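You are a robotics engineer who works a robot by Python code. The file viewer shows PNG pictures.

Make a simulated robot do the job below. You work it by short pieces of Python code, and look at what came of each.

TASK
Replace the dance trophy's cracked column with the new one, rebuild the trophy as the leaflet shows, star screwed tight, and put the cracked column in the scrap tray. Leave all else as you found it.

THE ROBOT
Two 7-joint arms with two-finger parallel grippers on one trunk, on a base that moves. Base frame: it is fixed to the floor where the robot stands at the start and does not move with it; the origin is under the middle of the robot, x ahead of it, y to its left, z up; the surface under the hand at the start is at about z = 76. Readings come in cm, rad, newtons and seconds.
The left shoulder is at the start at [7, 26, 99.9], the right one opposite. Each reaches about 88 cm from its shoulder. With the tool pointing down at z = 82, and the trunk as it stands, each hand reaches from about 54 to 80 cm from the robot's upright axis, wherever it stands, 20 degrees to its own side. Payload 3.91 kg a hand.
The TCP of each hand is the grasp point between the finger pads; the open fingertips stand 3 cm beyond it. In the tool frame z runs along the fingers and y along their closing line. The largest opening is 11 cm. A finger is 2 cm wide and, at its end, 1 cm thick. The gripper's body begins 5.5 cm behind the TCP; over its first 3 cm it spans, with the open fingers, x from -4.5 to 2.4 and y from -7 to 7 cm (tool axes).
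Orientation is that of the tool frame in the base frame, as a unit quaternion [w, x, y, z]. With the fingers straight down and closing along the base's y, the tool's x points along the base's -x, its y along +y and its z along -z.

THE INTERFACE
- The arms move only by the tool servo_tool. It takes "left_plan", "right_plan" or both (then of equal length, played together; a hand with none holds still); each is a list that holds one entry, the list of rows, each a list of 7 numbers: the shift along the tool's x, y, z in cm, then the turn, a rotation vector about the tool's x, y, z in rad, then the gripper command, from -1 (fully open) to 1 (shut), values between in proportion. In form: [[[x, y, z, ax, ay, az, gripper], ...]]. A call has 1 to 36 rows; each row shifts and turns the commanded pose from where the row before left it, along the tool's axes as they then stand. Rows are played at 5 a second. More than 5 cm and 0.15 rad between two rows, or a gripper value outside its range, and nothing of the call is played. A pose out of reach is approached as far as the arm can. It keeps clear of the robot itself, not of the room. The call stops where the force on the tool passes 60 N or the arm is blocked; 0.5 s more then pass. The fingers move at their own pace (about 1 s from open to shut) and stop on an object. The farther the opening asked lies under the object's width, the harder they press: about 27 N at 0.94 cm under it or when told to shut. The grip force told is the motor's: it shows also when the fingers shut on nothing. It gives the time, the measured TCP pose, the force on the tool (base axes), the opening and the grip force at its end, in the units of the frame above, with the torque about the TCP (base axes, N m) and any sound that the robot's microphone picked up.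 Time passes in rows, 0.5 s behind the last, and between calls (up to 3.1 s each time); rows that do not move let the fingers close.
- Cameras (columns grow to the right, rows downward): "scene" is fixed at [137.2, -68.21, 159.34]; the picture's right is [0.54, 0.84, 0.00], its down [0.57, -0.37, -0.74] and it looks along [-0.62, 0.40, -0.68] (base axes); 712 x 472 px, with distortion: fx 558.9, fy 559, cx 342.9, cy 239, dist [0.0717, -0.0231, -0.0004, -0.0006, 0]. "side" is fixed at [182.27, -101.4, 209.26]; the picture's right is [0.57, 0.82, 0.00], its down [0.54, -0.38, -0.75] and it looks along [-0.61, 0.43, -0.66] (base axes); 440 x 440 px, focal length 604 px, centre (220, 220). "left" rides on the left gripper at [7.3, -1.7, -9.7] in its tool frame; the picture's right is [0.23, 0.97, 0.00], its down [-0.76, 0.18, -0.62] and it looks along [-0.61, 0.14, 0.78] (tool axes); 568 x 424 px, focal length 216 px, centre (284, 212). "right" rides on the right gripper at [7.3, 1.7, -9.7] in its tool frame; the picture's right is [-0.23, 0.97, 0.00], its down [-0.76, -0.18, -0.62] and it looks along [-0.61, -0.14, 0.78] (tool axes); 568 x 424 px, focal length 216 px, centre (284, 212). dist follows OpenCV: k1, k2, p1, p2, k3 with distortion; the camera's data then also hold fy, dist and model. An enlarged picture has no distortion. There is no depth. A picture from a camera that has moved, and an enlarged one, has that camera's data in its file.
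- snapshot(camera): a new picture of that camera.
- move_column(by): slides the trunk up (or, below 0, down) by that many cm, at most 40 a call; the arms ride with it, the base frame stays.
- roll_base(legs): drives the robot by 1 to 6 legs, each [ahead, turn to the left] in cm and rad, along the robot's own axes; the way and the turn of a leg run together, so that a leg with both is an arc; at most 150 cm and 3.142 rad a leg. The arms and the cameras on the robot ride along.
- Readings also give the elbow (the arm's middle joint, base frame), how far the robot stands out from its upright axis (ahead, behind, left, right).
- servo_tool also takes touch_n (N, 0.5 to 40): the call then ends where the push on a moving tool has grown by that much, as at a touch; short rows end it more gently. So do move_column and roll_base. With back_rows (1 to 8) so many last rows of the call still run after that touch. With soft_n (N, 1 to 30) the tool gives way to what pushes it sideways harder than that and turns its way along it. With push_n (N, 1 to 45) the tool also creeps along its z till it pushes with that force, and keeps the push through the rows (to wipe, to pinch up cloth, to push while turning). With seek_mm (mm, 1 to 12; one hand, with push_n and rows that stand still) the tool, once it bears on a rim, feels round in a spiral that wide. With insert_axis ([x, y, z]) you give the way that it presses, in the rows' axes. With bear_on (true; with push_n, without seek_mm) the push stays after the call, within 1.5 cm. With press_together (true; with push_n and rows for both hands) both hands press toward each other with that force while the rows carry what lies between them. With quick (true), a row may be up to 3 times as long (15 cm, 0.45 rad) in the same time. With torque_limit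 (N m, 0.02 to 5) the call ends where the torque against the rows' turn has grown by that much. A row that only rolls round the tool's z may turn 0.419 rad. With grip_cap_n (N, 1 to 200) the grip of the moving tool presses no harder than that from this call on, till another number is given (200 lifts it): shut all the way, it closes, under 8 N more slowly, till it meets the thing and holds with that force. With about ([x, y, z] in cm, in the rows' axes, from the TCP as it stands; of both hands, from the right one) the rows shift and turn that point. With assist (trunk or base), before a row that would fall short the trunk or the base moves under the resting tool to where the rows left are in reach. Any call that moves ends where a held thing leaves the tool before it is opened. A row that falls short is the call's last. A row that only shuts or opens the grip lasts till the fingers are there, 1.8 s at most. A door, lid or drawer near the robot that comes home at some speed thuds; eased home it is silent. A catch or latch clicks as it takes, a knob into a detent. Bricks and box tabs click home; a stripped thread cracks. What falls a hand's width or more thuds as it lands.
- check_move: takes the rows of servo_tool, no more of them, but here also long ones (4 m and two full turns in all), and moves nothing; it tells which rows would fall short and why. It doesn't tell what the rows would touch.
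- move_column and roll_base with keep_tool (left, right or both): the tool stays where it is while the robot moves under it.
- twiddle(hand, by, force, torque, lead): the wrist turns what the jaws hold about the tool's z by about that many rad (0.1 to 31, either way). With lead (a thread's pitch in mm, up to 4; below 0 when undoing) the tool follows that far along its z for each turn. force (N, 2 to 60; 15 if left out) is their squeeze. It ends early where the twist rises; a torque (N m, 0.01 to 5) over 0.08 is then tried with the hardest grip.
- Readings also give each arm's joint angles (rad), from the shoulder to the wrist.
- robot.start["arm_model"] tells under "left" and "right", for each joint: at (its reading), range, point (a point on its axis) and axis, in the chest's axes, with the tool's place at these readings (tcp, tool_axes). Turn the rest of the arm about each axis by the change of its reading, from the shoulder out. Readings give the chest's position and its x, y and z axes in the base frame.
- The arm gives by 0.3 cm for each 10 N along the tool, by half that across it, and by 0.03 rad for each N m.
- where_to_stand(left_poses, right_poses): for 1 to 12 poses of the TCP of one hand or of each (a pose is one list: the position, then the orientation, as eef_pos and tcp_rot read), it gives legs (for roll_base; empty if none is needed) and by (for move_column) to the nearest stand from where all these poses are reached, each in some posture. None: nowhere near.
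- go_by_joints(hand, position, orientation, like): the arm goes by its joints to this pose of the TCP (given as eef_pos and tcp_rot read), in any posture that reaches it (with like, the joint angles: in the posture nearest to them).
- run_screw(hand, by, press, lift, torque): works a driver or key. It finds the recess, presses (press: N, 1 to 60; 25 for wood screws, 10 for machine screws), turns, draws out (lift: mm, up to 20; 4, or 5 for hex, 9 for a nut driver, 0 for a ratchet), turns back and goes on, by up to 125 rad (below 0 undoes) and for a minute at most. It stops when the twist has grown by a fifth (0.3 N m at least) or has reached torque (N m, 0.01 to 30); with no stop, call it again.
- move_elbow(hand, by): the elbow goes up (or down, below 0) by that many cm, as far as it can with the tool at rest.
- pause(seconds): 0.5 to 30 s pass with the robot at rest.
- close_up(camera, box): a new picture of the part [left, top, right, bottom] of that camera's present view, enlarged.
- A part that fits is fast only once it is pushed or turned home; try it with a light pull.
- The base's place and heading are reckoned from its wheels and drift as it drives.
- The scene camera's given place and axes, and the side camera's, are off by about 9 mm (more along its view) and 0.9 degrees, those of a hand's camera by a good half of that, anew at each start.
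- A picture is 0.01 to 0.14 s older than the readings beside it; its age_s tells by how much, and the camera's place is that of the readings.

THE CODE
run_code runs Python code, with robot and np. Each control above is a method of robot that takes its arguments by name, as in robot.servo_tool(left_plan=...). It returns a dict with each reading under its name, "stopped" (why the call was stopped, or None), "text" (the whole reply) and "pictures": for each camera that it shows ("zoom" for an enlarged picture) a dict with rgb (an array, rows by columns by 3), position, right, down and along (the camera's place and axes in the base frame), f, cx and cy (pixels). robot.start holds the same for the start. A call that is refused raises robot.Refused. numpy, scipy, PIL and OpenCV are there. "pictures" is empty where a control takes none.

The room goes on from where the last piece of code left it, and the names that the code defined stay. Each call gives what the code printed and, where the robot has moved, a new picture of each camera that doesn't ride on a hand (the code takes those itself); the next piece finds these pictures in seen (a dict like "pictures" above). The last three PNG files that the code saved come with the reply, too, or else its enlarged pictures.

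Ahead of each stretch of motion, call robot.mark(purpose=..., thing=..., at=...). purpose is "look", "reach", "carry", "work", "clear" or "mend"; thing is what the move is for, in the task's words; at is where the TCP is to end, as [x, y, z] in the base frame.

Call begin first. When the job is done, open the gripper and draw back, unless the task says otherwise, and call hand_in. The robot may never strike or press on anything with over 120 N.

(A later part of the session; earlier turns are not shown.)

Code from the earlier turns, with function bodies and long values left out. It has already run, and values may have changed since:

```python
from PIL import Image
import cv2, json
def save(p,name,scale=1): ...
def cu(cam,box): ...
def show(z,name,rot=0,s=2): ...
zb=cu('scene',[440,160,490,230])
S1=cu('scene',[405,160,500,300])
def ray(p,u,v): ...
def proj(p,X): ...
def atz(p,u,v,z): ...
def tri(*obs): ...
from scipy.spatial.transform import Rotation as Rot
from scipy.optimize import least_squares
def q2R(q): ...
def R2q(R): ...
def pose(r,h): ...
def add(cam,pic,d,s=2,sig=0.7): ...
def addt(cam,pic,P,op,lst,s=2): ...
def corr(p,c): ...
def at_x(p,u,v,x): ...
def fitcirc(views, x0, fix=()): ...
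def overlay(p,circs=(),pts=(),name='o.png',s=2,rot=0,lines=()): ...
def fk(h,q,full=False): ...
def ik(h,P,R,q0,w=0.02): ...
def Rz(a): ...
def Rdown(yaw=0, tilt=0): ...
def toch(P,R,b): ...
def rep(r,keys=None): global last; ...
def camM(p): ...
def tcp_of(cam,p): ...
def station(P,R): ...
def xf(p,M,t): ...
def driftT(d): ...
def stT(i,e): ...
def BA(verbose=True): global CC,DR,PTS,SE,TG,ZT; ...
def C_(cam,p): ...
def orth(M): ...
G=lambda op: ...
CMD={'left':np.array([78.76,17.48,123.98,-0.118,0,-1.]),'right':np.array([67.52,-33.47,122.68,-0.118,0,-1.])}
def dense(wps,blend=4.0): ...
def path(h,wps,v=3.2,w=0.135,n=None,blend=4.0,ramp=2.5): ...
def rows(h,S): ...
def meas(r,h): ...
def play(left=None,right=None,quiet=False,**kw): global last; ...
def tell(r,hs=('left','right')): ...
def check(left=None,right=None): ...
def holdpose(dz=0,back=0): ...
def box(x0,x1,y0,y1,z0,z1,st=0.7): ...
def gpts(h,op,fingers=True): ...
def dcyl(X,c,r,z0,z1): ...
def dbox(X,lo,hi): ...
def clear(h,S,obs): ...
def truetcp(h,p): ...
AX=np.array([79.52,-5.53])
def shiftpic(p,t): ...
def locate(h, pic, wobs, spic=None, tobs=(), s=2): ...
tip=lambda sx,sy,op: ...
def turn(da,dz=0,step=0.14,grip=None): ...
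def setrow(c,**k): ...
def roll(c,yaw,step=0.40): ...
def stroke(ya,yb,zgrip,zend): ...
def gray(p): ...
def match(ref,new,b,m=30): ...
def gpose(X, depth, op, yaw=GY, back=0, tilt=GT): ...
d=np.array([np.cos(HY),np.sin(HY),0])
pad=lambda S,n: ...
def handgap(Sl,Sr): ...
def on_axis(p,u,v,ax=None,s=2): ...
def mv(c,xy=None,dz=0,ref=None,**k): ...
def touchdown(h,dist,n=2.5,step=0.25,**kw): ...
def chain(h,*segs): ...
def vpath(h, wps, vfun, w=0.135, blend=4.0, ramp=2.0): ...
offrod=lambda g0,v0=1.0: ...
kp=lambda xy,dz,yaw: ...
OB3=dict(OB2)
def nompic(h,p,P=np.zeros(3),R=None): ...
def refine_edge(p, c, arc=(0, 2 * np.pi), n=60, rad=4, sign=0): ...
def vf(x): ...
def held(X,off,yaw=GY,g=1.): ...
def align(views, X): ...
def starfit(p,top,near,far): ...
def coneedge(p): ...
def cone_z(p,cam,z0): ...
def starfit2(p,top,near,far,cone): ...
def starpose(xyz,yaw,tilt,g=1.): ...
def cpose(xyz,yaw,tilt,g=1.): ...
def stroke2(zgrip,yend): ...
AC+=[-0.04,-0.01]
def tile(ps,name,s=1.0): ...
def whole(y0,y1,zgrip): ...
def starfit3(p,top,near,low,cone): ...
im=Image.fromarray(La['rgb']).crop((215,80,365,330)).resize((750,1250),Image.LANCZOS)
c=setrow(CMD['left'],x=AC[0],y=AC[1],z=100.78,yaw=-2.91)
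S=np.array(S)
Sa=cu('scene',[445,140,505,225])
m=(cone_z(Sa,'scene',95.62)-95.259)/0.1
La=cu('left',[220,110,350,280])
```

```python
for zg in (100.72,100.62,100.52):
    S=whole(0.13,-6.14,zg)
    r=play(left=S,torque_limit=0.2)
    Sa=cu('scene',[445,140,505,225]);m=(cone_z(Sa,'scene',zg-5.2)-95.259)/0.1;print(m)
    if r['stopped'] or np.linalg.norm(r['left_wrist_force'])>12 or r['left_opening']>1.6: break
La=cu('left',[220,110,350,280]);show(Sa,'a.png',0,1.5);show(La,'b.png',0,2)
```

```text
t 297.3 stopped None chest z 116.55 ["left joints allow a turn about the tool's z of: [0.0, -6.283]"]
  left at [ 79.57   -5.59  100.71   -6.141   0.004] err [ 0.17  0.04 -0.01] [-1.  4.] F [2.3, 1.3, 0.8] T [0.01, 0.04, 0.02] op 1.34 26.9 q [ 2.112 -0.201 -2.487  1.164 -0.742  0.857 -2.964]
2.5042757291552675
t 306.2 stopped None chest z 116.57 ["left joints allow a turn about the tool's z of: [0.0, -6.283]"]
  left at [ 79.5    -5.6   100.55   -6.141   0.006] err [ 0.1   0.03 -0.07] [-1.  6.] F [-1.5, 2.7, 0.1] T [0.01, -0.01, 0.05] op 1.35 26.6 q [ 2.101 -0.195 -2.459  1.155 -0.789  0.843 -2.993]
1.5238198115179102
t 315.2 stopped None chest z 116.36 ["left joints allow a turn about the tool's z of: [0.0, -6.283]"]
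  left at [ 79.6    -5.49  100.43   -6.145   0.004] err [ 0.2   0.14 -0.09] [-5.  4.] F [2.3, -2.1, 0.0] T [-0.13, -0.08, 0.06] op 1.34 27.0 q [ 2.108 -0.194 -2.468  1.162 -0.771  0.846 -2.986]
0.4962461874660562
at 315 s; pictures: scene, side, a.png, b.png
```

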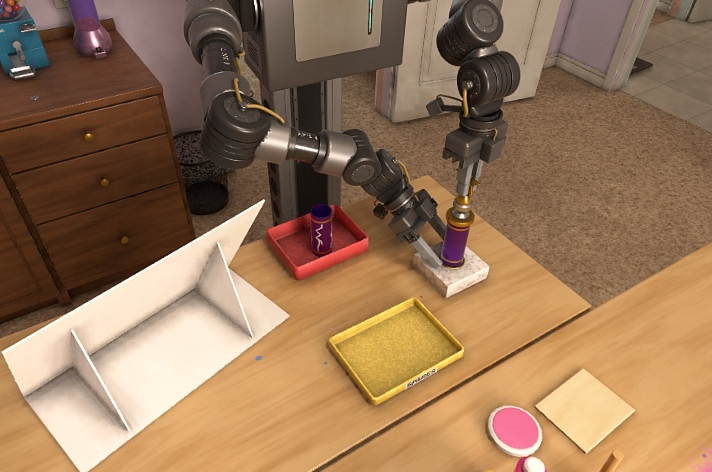

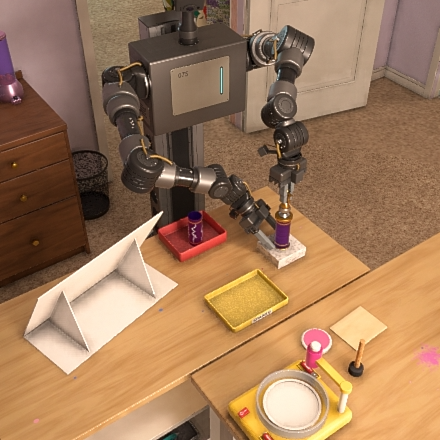

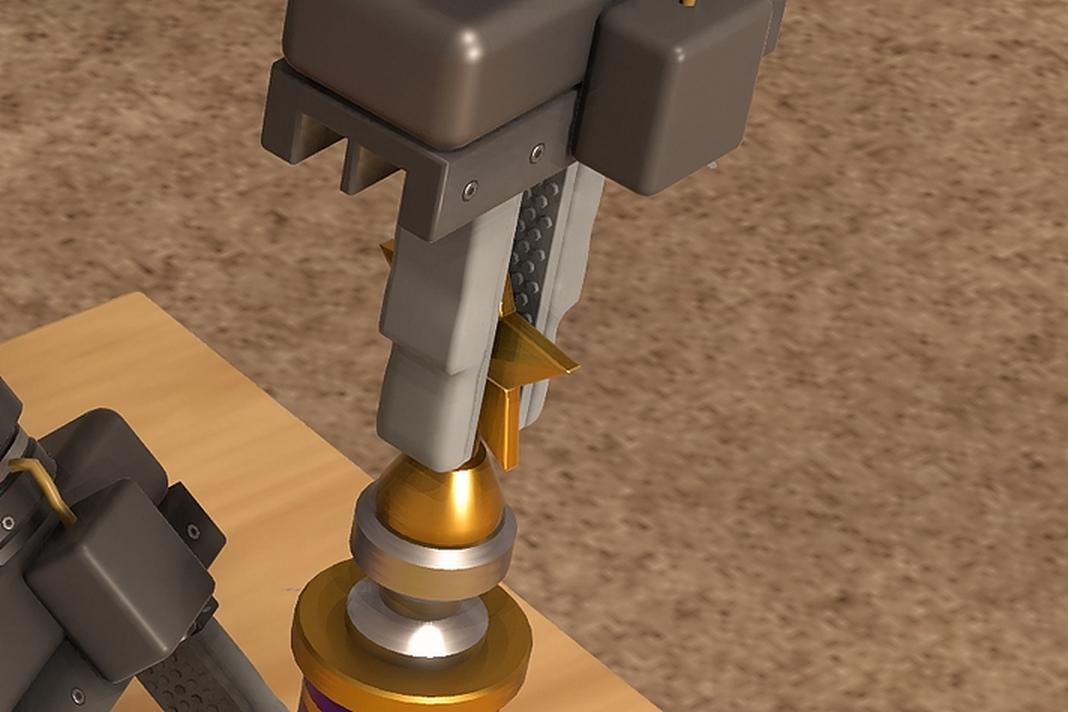

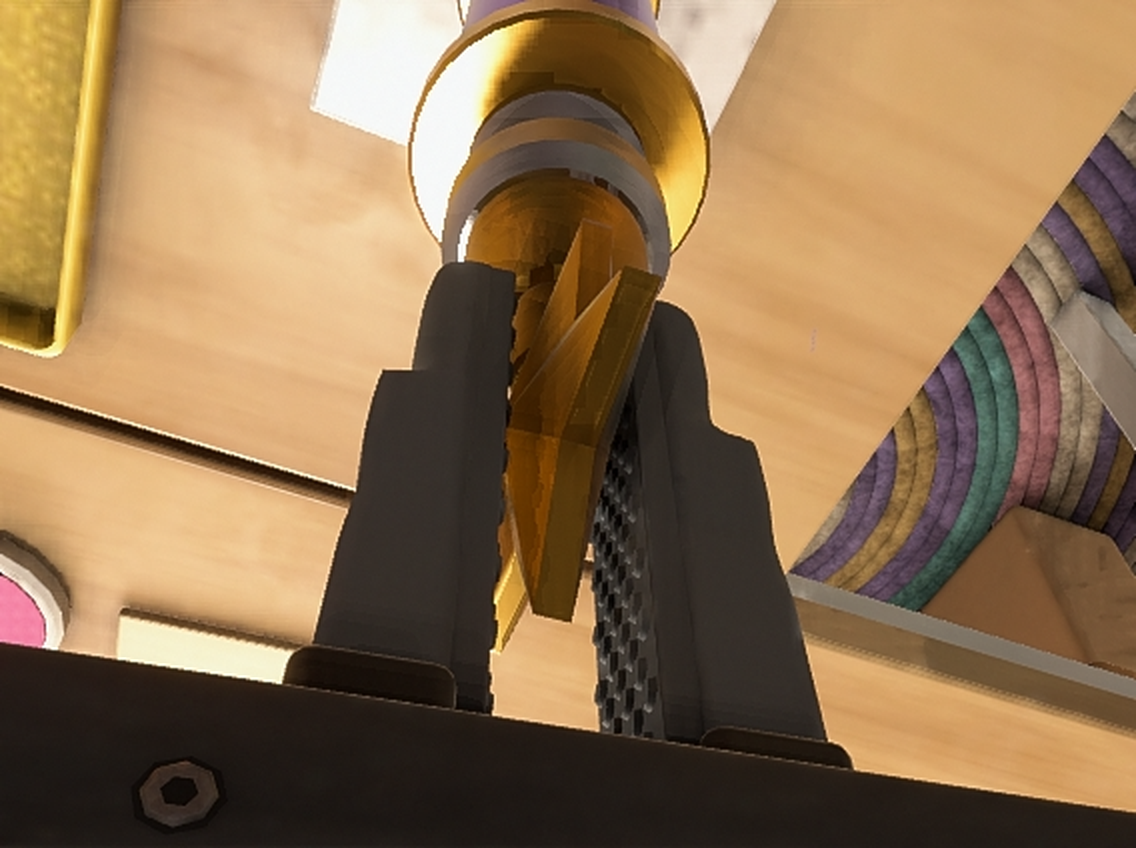

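```python
robot.mark(purpose='work',thing='star (screw it tight, facing front)',at=[79.5,-5.55,100.45])
S=whole(0.05,-3.55,100.46)
c=S[-1];y=c[3];E=[]
for dy in (0.28,0.22,0.17,0.15,0.13,0.12,0.11,0.09,0.08):
    y-=dy;E.append(setrow(c,yaw=y))
S=np.vstack([S,E]);print(len(S),y)
r=play(left=S,torque_limit=0.42)
print(r['text'])
Sa=cu('scene',[445,140,505,225]);m=(cone_z(Sa,'scene',95.25)-95.259)/0.1;print(m)
La=cu('left',[220,110,350,280]);show(Sa,'a.png',0,1.5);show(La,'b.png',0,2)
```

```text
36 -4.9
t 324.3 stopped None chest z 116.58 ["left joints allow a turn about the tool's z of: [1.222, -5.236]"]
  left at [ 79.54   -5.52  100.38   -4.881   0.003] err [ 0.14  0.11 -0.08] [19.  3.] F [0.9, 2.1, 1.2] T [-0.08, -0.03, 0.44] op 1.3 27.0 q [ 2.025 -0.166 -2.278  1.07  -1.072  0.752 -1.929]
clock: 324.3
left_eef_pos: [79.54, -5.52, 100.38]
left_tcp_rot: [0.003, -0.645, 0.764, -0.001]
left_wrist_force: [0.9, 2.1, 1.2]
left_wrist_torque: [-0.08, -0.03, 0.44]
left_opening: 1.3
left_finger_force: 27.0
left_joint angles: [2.025, -0.166, -2.278, 1.07, -1.072, 0.752, -1.929]
left_elbow: [60.84, 11.6, 131.16]
right_eef_pos: [76.42, -7.17, 82.54]
right_tcp_rot: [0.395, -0.224, 0.885, 0.099]
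right_wrist_force: [0.8, -0.4, 19.0]
right_still pressing with: 20
right_wrist_torque: [0.14, -0.29, 0.0]
right_opening: 6.58
right_finger_force: 0.1
right_joint angles: [1.401, 0.293, -1.916, 1.733, -0.442, -0.74, 2.005]
right_elbow: [56.96, -40.06, 109.27]
left joints allow a turn about the tool's z of: [1.222, -5.236]
trunk travel left (down, up): [-67.6, 26.4]
robot x, y, heading: [17.99, -1.2, -0.119]
stands out: [67.3, 28.4, 32.6, 41.0]
chest position: [18.02, -1.0, 116.58]
chest axes: [[0.9931, -0.117, 0.0013], [0.117, 0.9931, -0.0001], [-0.0013, 0.0003, 1.0]]
-0.12284293939117674
at 324 s; pictures: scene, side, a.png, b.png
```

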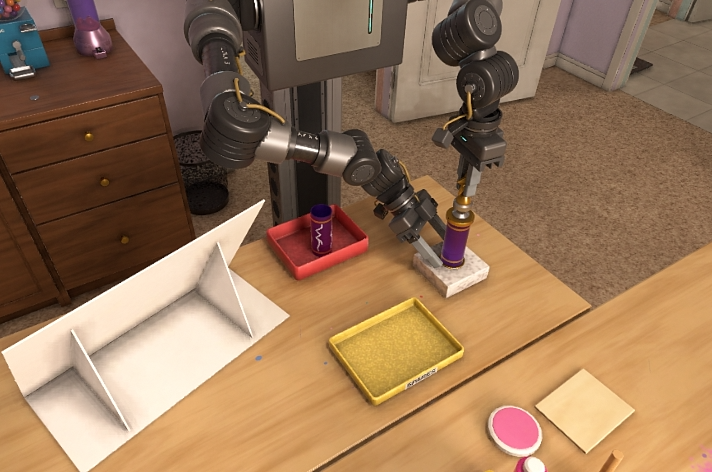

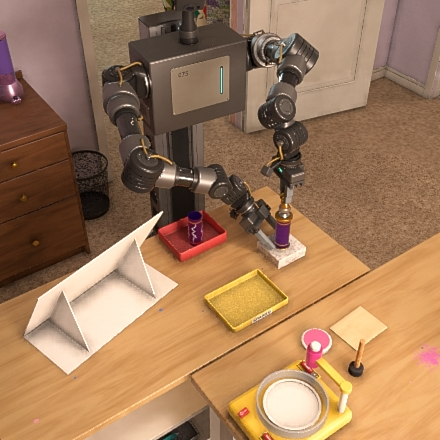

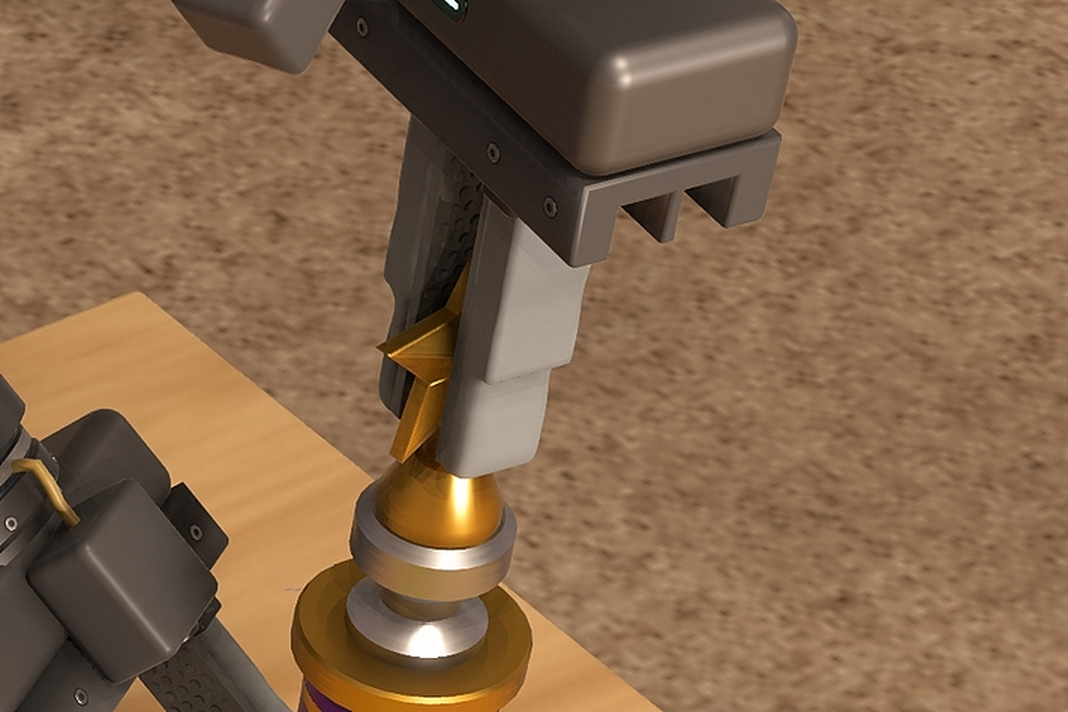

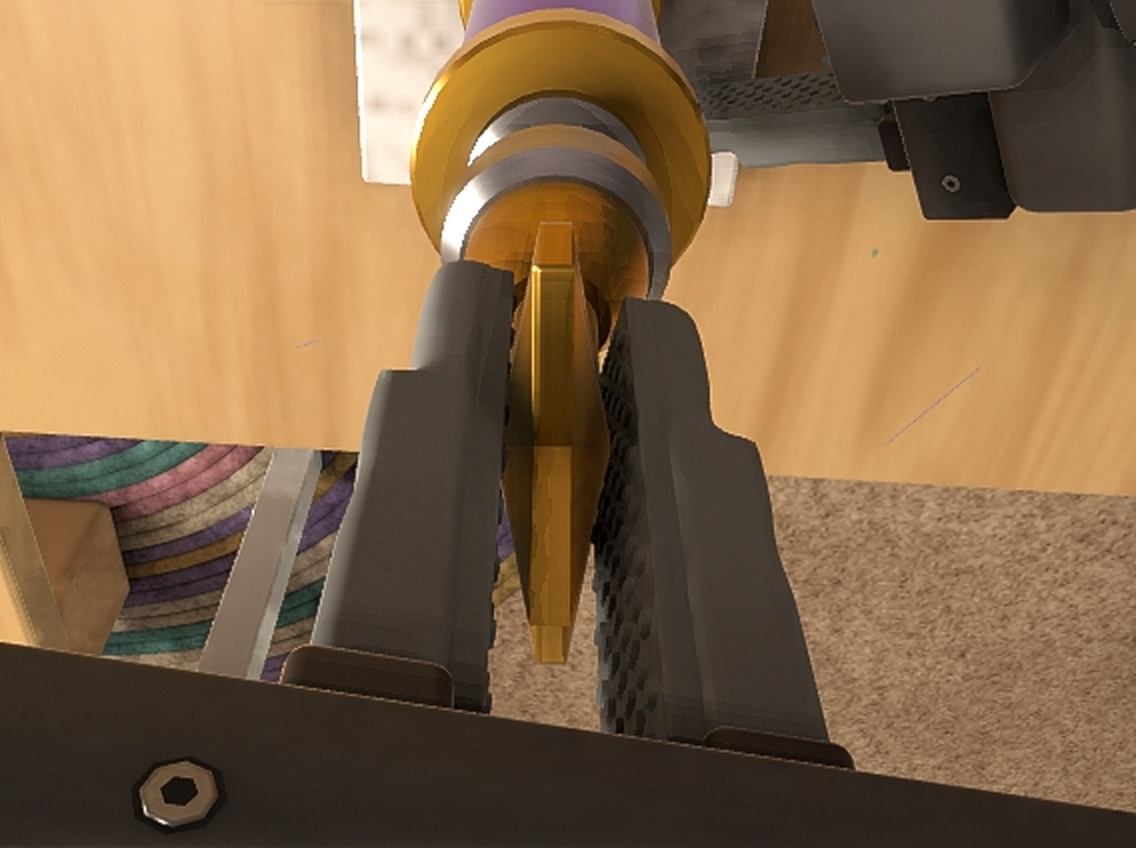

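```python
print(starfit3(La,(551,626),(552,265),(556,223),176))
print(OB3)
print(CMD)
```

```text
([-0.048, -0.01, -0.544, 0.225, 0.005], 'foot x', np.float64(-0.071), array([ 0.4,  0. ,  0.6,  0.8, -1.3, -2.1,  1.2]))
{'star': (array([79.52, -5.53]), 0.3, 91, 96.4), 'base': ([74, -11, 76], [84.8, -0.1, 79.4]), 'scrap': ([51.3, -34.1, 76], [65.2, -16.2, 79.5]), 'old': (array([ 60., -25.]), 2.28, 76, 87.4), 'col': (array([79.52, -5.53]), 2.28, 79, 91), 'cap': (array([79.52, -5.53]), 2.72, 91, 91.75), 'riser': (array([79.52, -5.53]), 1.8, 91.7, 95.2)}
{'left': array([ 79.4 ,  -5.63, 100.46,  -4.9 ,   0.  ,   1.  ]), 'right': array([76.233, -7.326, 82.561,  0.5  ,  0.82 , -0.2  ])}
at 324 s; pictures: none, as the robot has not moved
```

```python
cl=CMD['left'].copy();cr=CMD['right'].copy()
OB4=dict(OB3);OB4['star']=(AX,3.0,95.2,102.9)
# left: open, then up and aside
l0=setrow(cl,g=G(6.0))
sv=CMD['left'].copy();CMD['left']=l0.copy()
Sl=path('left',[setrow(l0,z=110.0,g=-1.),setrow(l0,x=69,y=11,z=113,g=-1.)],v=3.0,blend=2.5)
CMD['left']=sv
Sl=np.vstack([l0,Sl])
dd=np.array(d)[:2]
r1=setrow(cr,z=cr[2]+3.2)
r2=setrow(cr,x=cr[0]-7.5*dd[0],y=cr[1]-7.5*dd[1],z=cr[2]+9,g=-0.5)
r3=setrow(cr,x=cr[0]-13*dd[0],y=cr[1]-13*dd[1]-2,z=cr[2]+16,g=-1.)
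Sr=path('right',[r1,r2,r3],v=2.6,blend=[1.2,4.0])
Sr=np.vstack([cr,cr,Sr]);n=max(len(Sl),len(Sr));Sl=pad(Sl,n);Sr=pad(Sr,n)
print(Sl);print(Sr)
clear('left',Sl[4:],OB4);clear('right',Sr,OB4);print(handgap(Sl,Sr))
print(robot.check_move(left_plan=rows('left',Sl),right_plan=rows('right',Sr))['text'])
```

```text
[[ 79.4    -5.63  100.46   -4.9     0.     -0.091]
 [ 79.4    -5.63  101.318  -4.9     0.     -0.173]
 [ 79.4    -5.63  103.32   -4.9     0.     -0.363]
 [ 79.4    -5.63  106.18   -4.9     0.     -0.636]
 [ 79.238  -5.371 108.995  -4.9     0.     -0.9  ]
 [ 77.994  -3.382 110.406  -4.9     0.     -1.   ]
 [ 76.495  -0.985 110.838  -4.9     0.     -1.   ]
 [ 74.996   1.412 111.27   -4.9     0.     -1.   ]
 [ 73.497   3.809 111.703  -4.9     0.     -1.   ]
 [ 71.998   6.206 112.135  -4.9     0.     -1.   ]
 [ 70.499   8.603 112.568  -4.9     0.     -1.   ]
 [ 69.45   10.281 112.87   -4.9     0.     -1.   ]
 [ 69.     11.    113.     -4.9     0.     -1.   ]]
[[ 76.233  -7.326  82.561   0.5     0.82   -0.2  ]
 [ 76.233  -7.326  82.561   0.5     0.82   -0.2  ]
 [ 76.233  -7.326  83.3     0.5     0.82   -0.2  ]
 [ 76.2    -7.344  85.022   0.5     0.82   -0.202]
 [ 74.923  -8.041  86.916   0.5     0.82   -0.26 ]
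 [ 73.213  -8.975  88.422   0.5     0.82   -0.338]
 [ 71.524  -9.921  89.943   0.5     0.82   -0.418]
 [ 69.959 -10.941  91.548   0.5     0.82   -0.512]
 [ 68.545 -12.037  93.238   0.5     0.82   -0.622]
 [ 67.279 -13.2    95.001   0.5     0.82   -0.746]
 [ 66.052 -14.379  96.781   0.5     0.82   -0.873]
 [ 65.193 -15.204  98.027   0.5     0.82   -0.962]
 [ 64.825 -15.558  98.561   0.5     0.82   -1.   ]]
left {'star': (3.64, 0), 'base': (26.6, 0), 'scrap': (29.72, 0), 'old': (28.33, 0), 'col': (15.23, 0), 'cap': (14.41, 0), 'riser': (11.24, 0), 'leaf': (31.72, 0), 'table': (30.1, 0)}
right {'star': (3.43, 4), 'base': (0.38, 0), 'scrap': (3.22, 1), 'old': (6.24, 7), 'col': (1.13, 0), 'cap': (2.05, 3), 'riser': (2.95, 3), 'leaf': (16.77, 12), 'table': (3.88, 0)}
[ 4.986  5.608  6.532  7.388  9.033 10.2   10.871 12.2   14.271 16.158 17.78  19.155 19.809]
every row is in reach
at 324 s; pictures: scene, side
```

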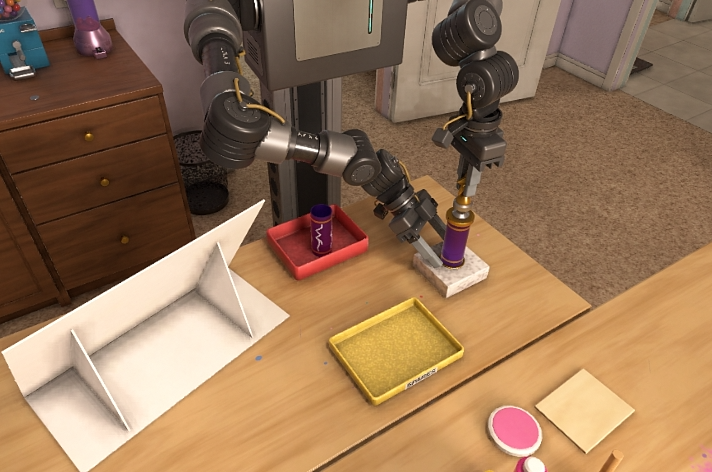

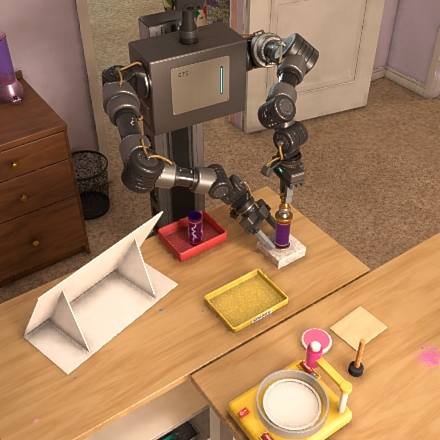

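```python
robot.mark(purpose='clear',thing='rebuilt trophy',at=[69,11,113])
r=play(left=Sl,right=Sr)
F1=cu('scene',[405,160,500,300]);F2=cu('scene',[440,160,490,230])
tile([S1,F1],'a.png',1.2);tile([zb,F2],'b.png',1.2)
Rf=robot.snapshot(camera='right')['pictures']['right'];Lf=robot.snapshot(camera='left')['pictures']['left'];tile([Lf,Rf],'c.png',1.5)
```

```text
t 328.6 stopped None chest z 116.75 ["left joints allow a turn about the tool's z of: [1.222, -4.887]", "right joints allow a turn about the tool's z of: [0.349, -5.585]"]
  left at [ 69.12   11.05  112.73   -4.897   0.006] err [ 0.12  0.05 -0.27] [3. 6.] F [0.2, 0.0, -0.4] T [-0.02, 0.02, 0.0] op 11.01 0.2 q [ 2.4    0.356 -2.101  1.819 -1.199  0.693 -1.827]
  right at [ 64.99  -15.6    97.44    0.5     0.822] err [ 0.165 -0.042 -1.121] [-0.  2.] F [-0.8, -0.3, 0.6] T [0.01, 0.0, -0.04] op 10.74 0.0 q [ 1.805  0.508 -1.861  2.389 -0.97  -0.75   2.676]
at 329 s; pictures: scene, side, a.png, b.png, c.png
```

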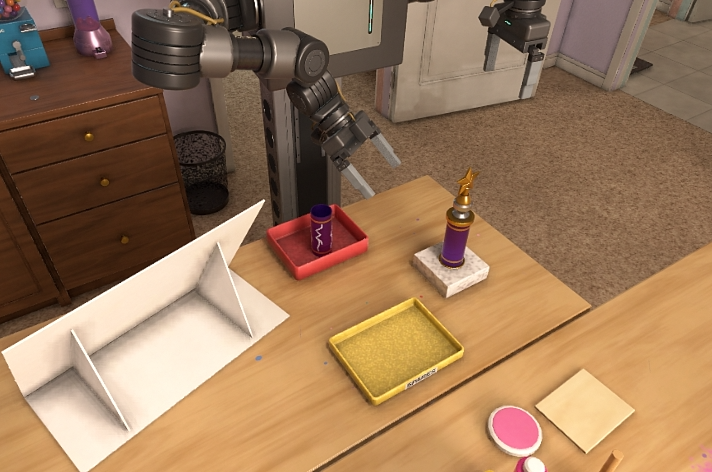

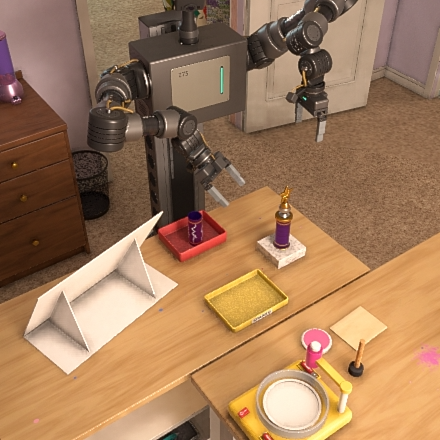

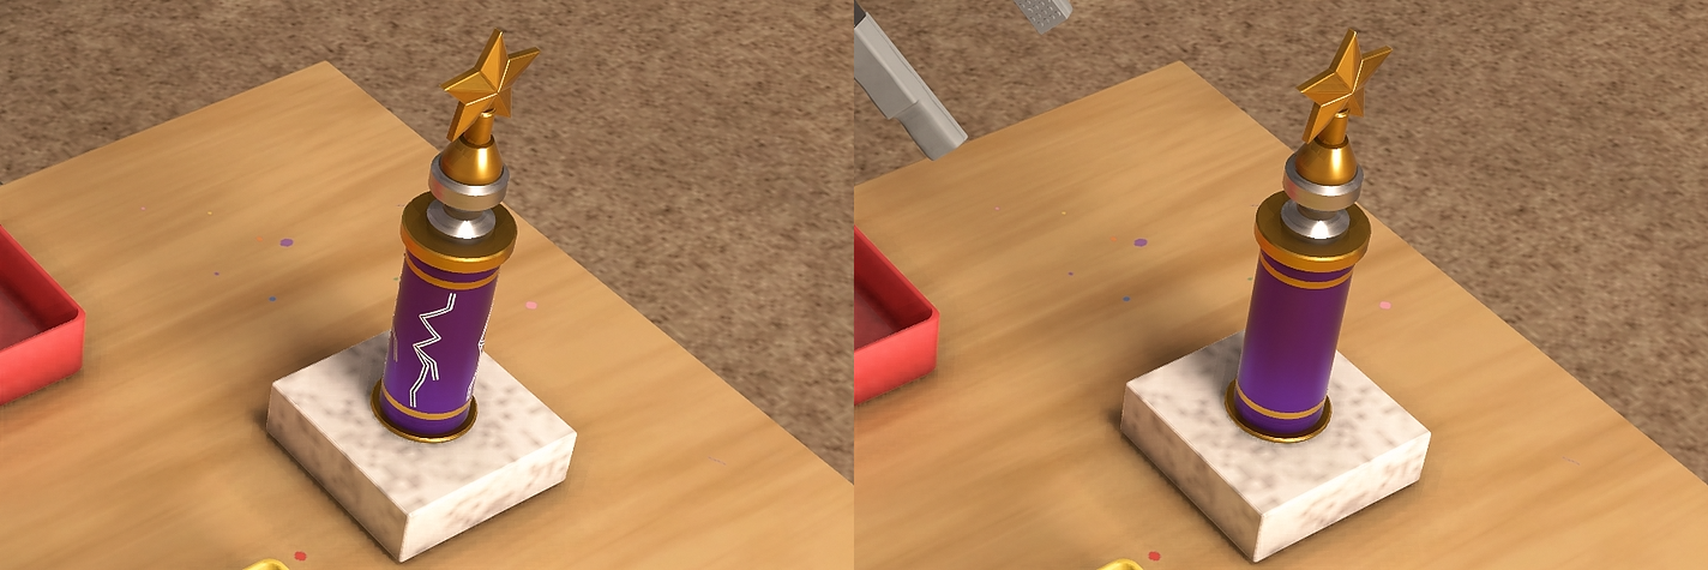

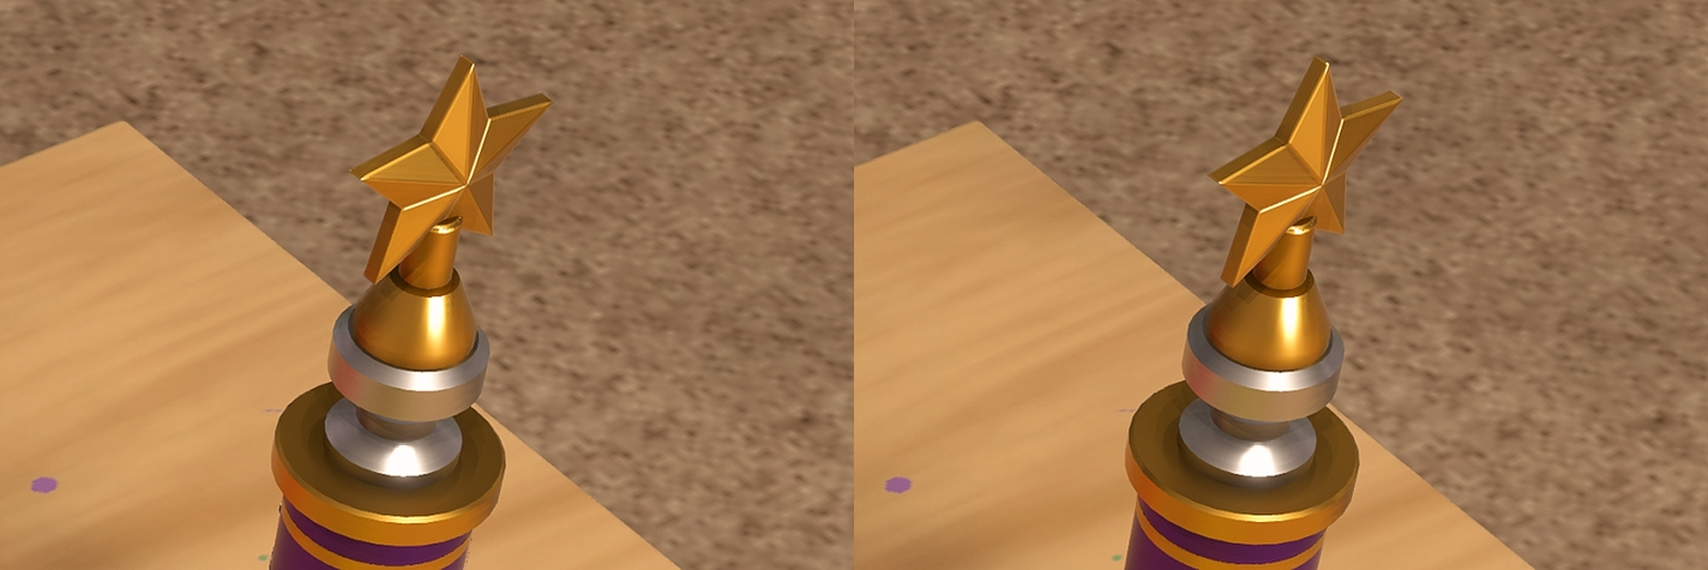

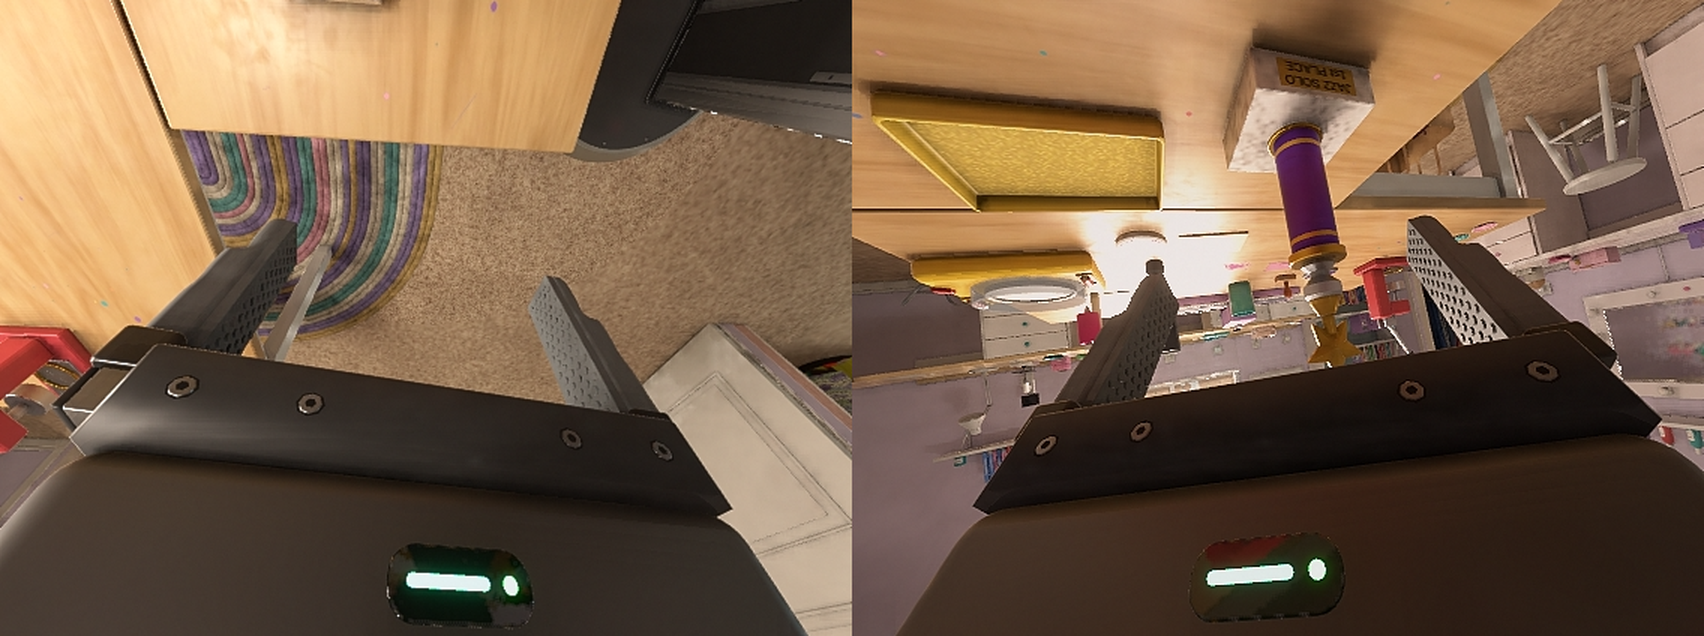

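```python
p0=robot.start['pictures']['scene'];p1=robot.snapshot(camera='scene')['pictures']['scene']
tile([p0,p1],'a.png',1.3)
df=np.abs(cv2.GaussianBlur(p0['rgb'].astype(float),(0,0),1)-cv2.GaussianBlur(p1['rgb'].astype(float),(0,0),1)).max(2)
Image.fromarray(np.clip(df*4,0,255).astype(np.uint8)).resize((1424,944)).save('b.png')
show(cu('scene',[255,185,385,290]),'c.png',0,1.3)
```

```text
at 329 s; pictures: a.png, b.png, c.png
```

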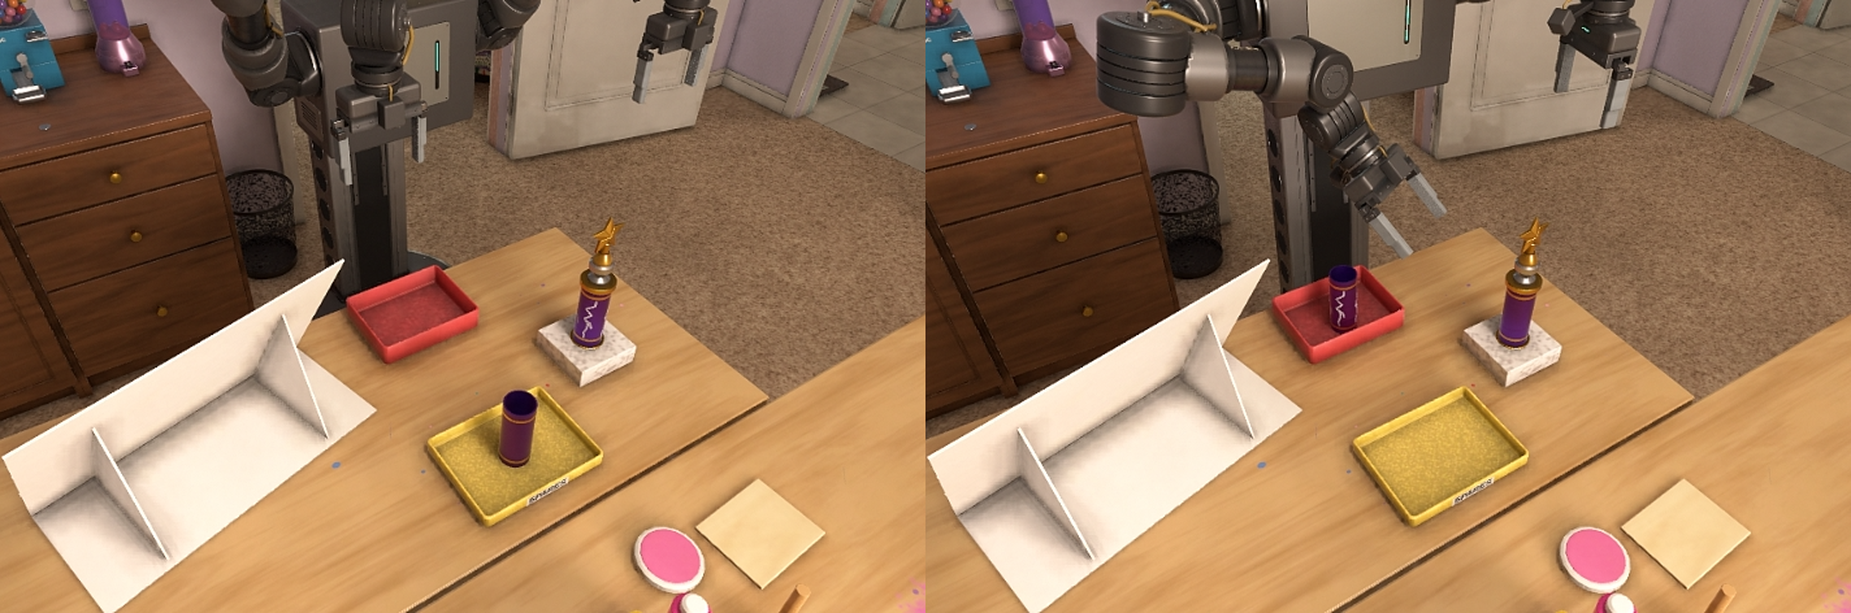

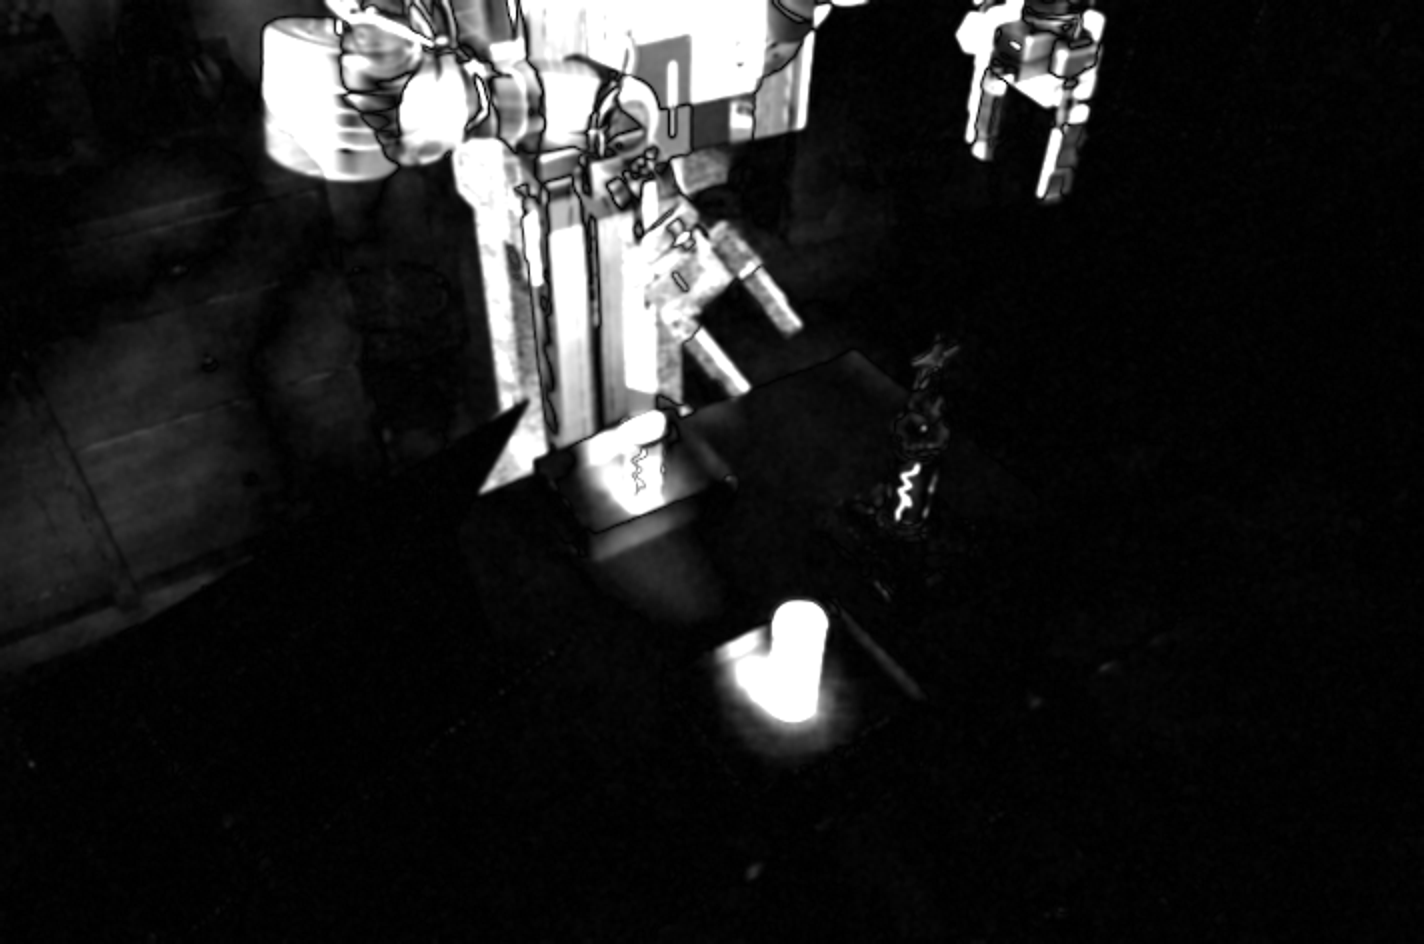

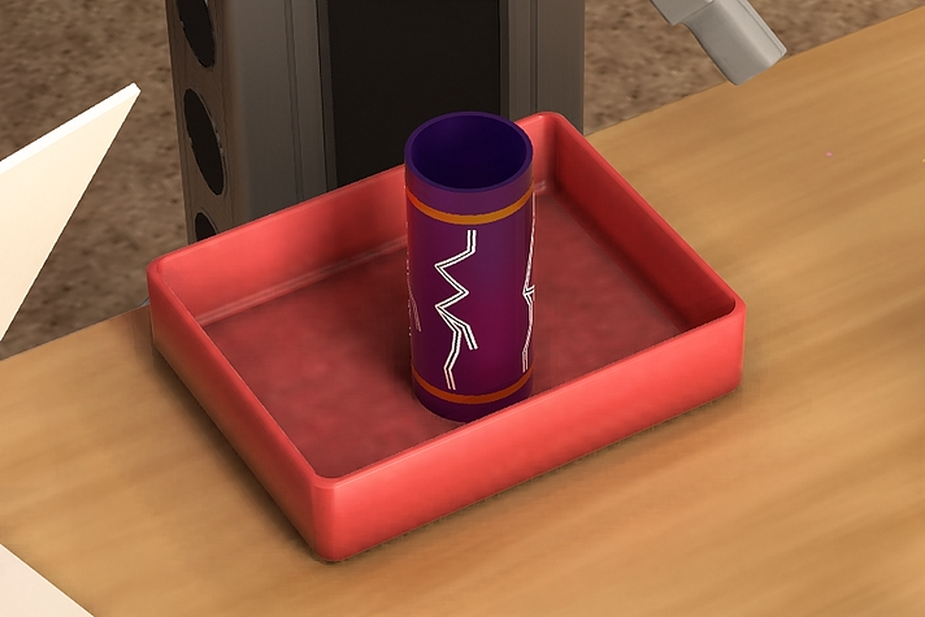

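Request:
hand_in()

```text
Handed in.
```

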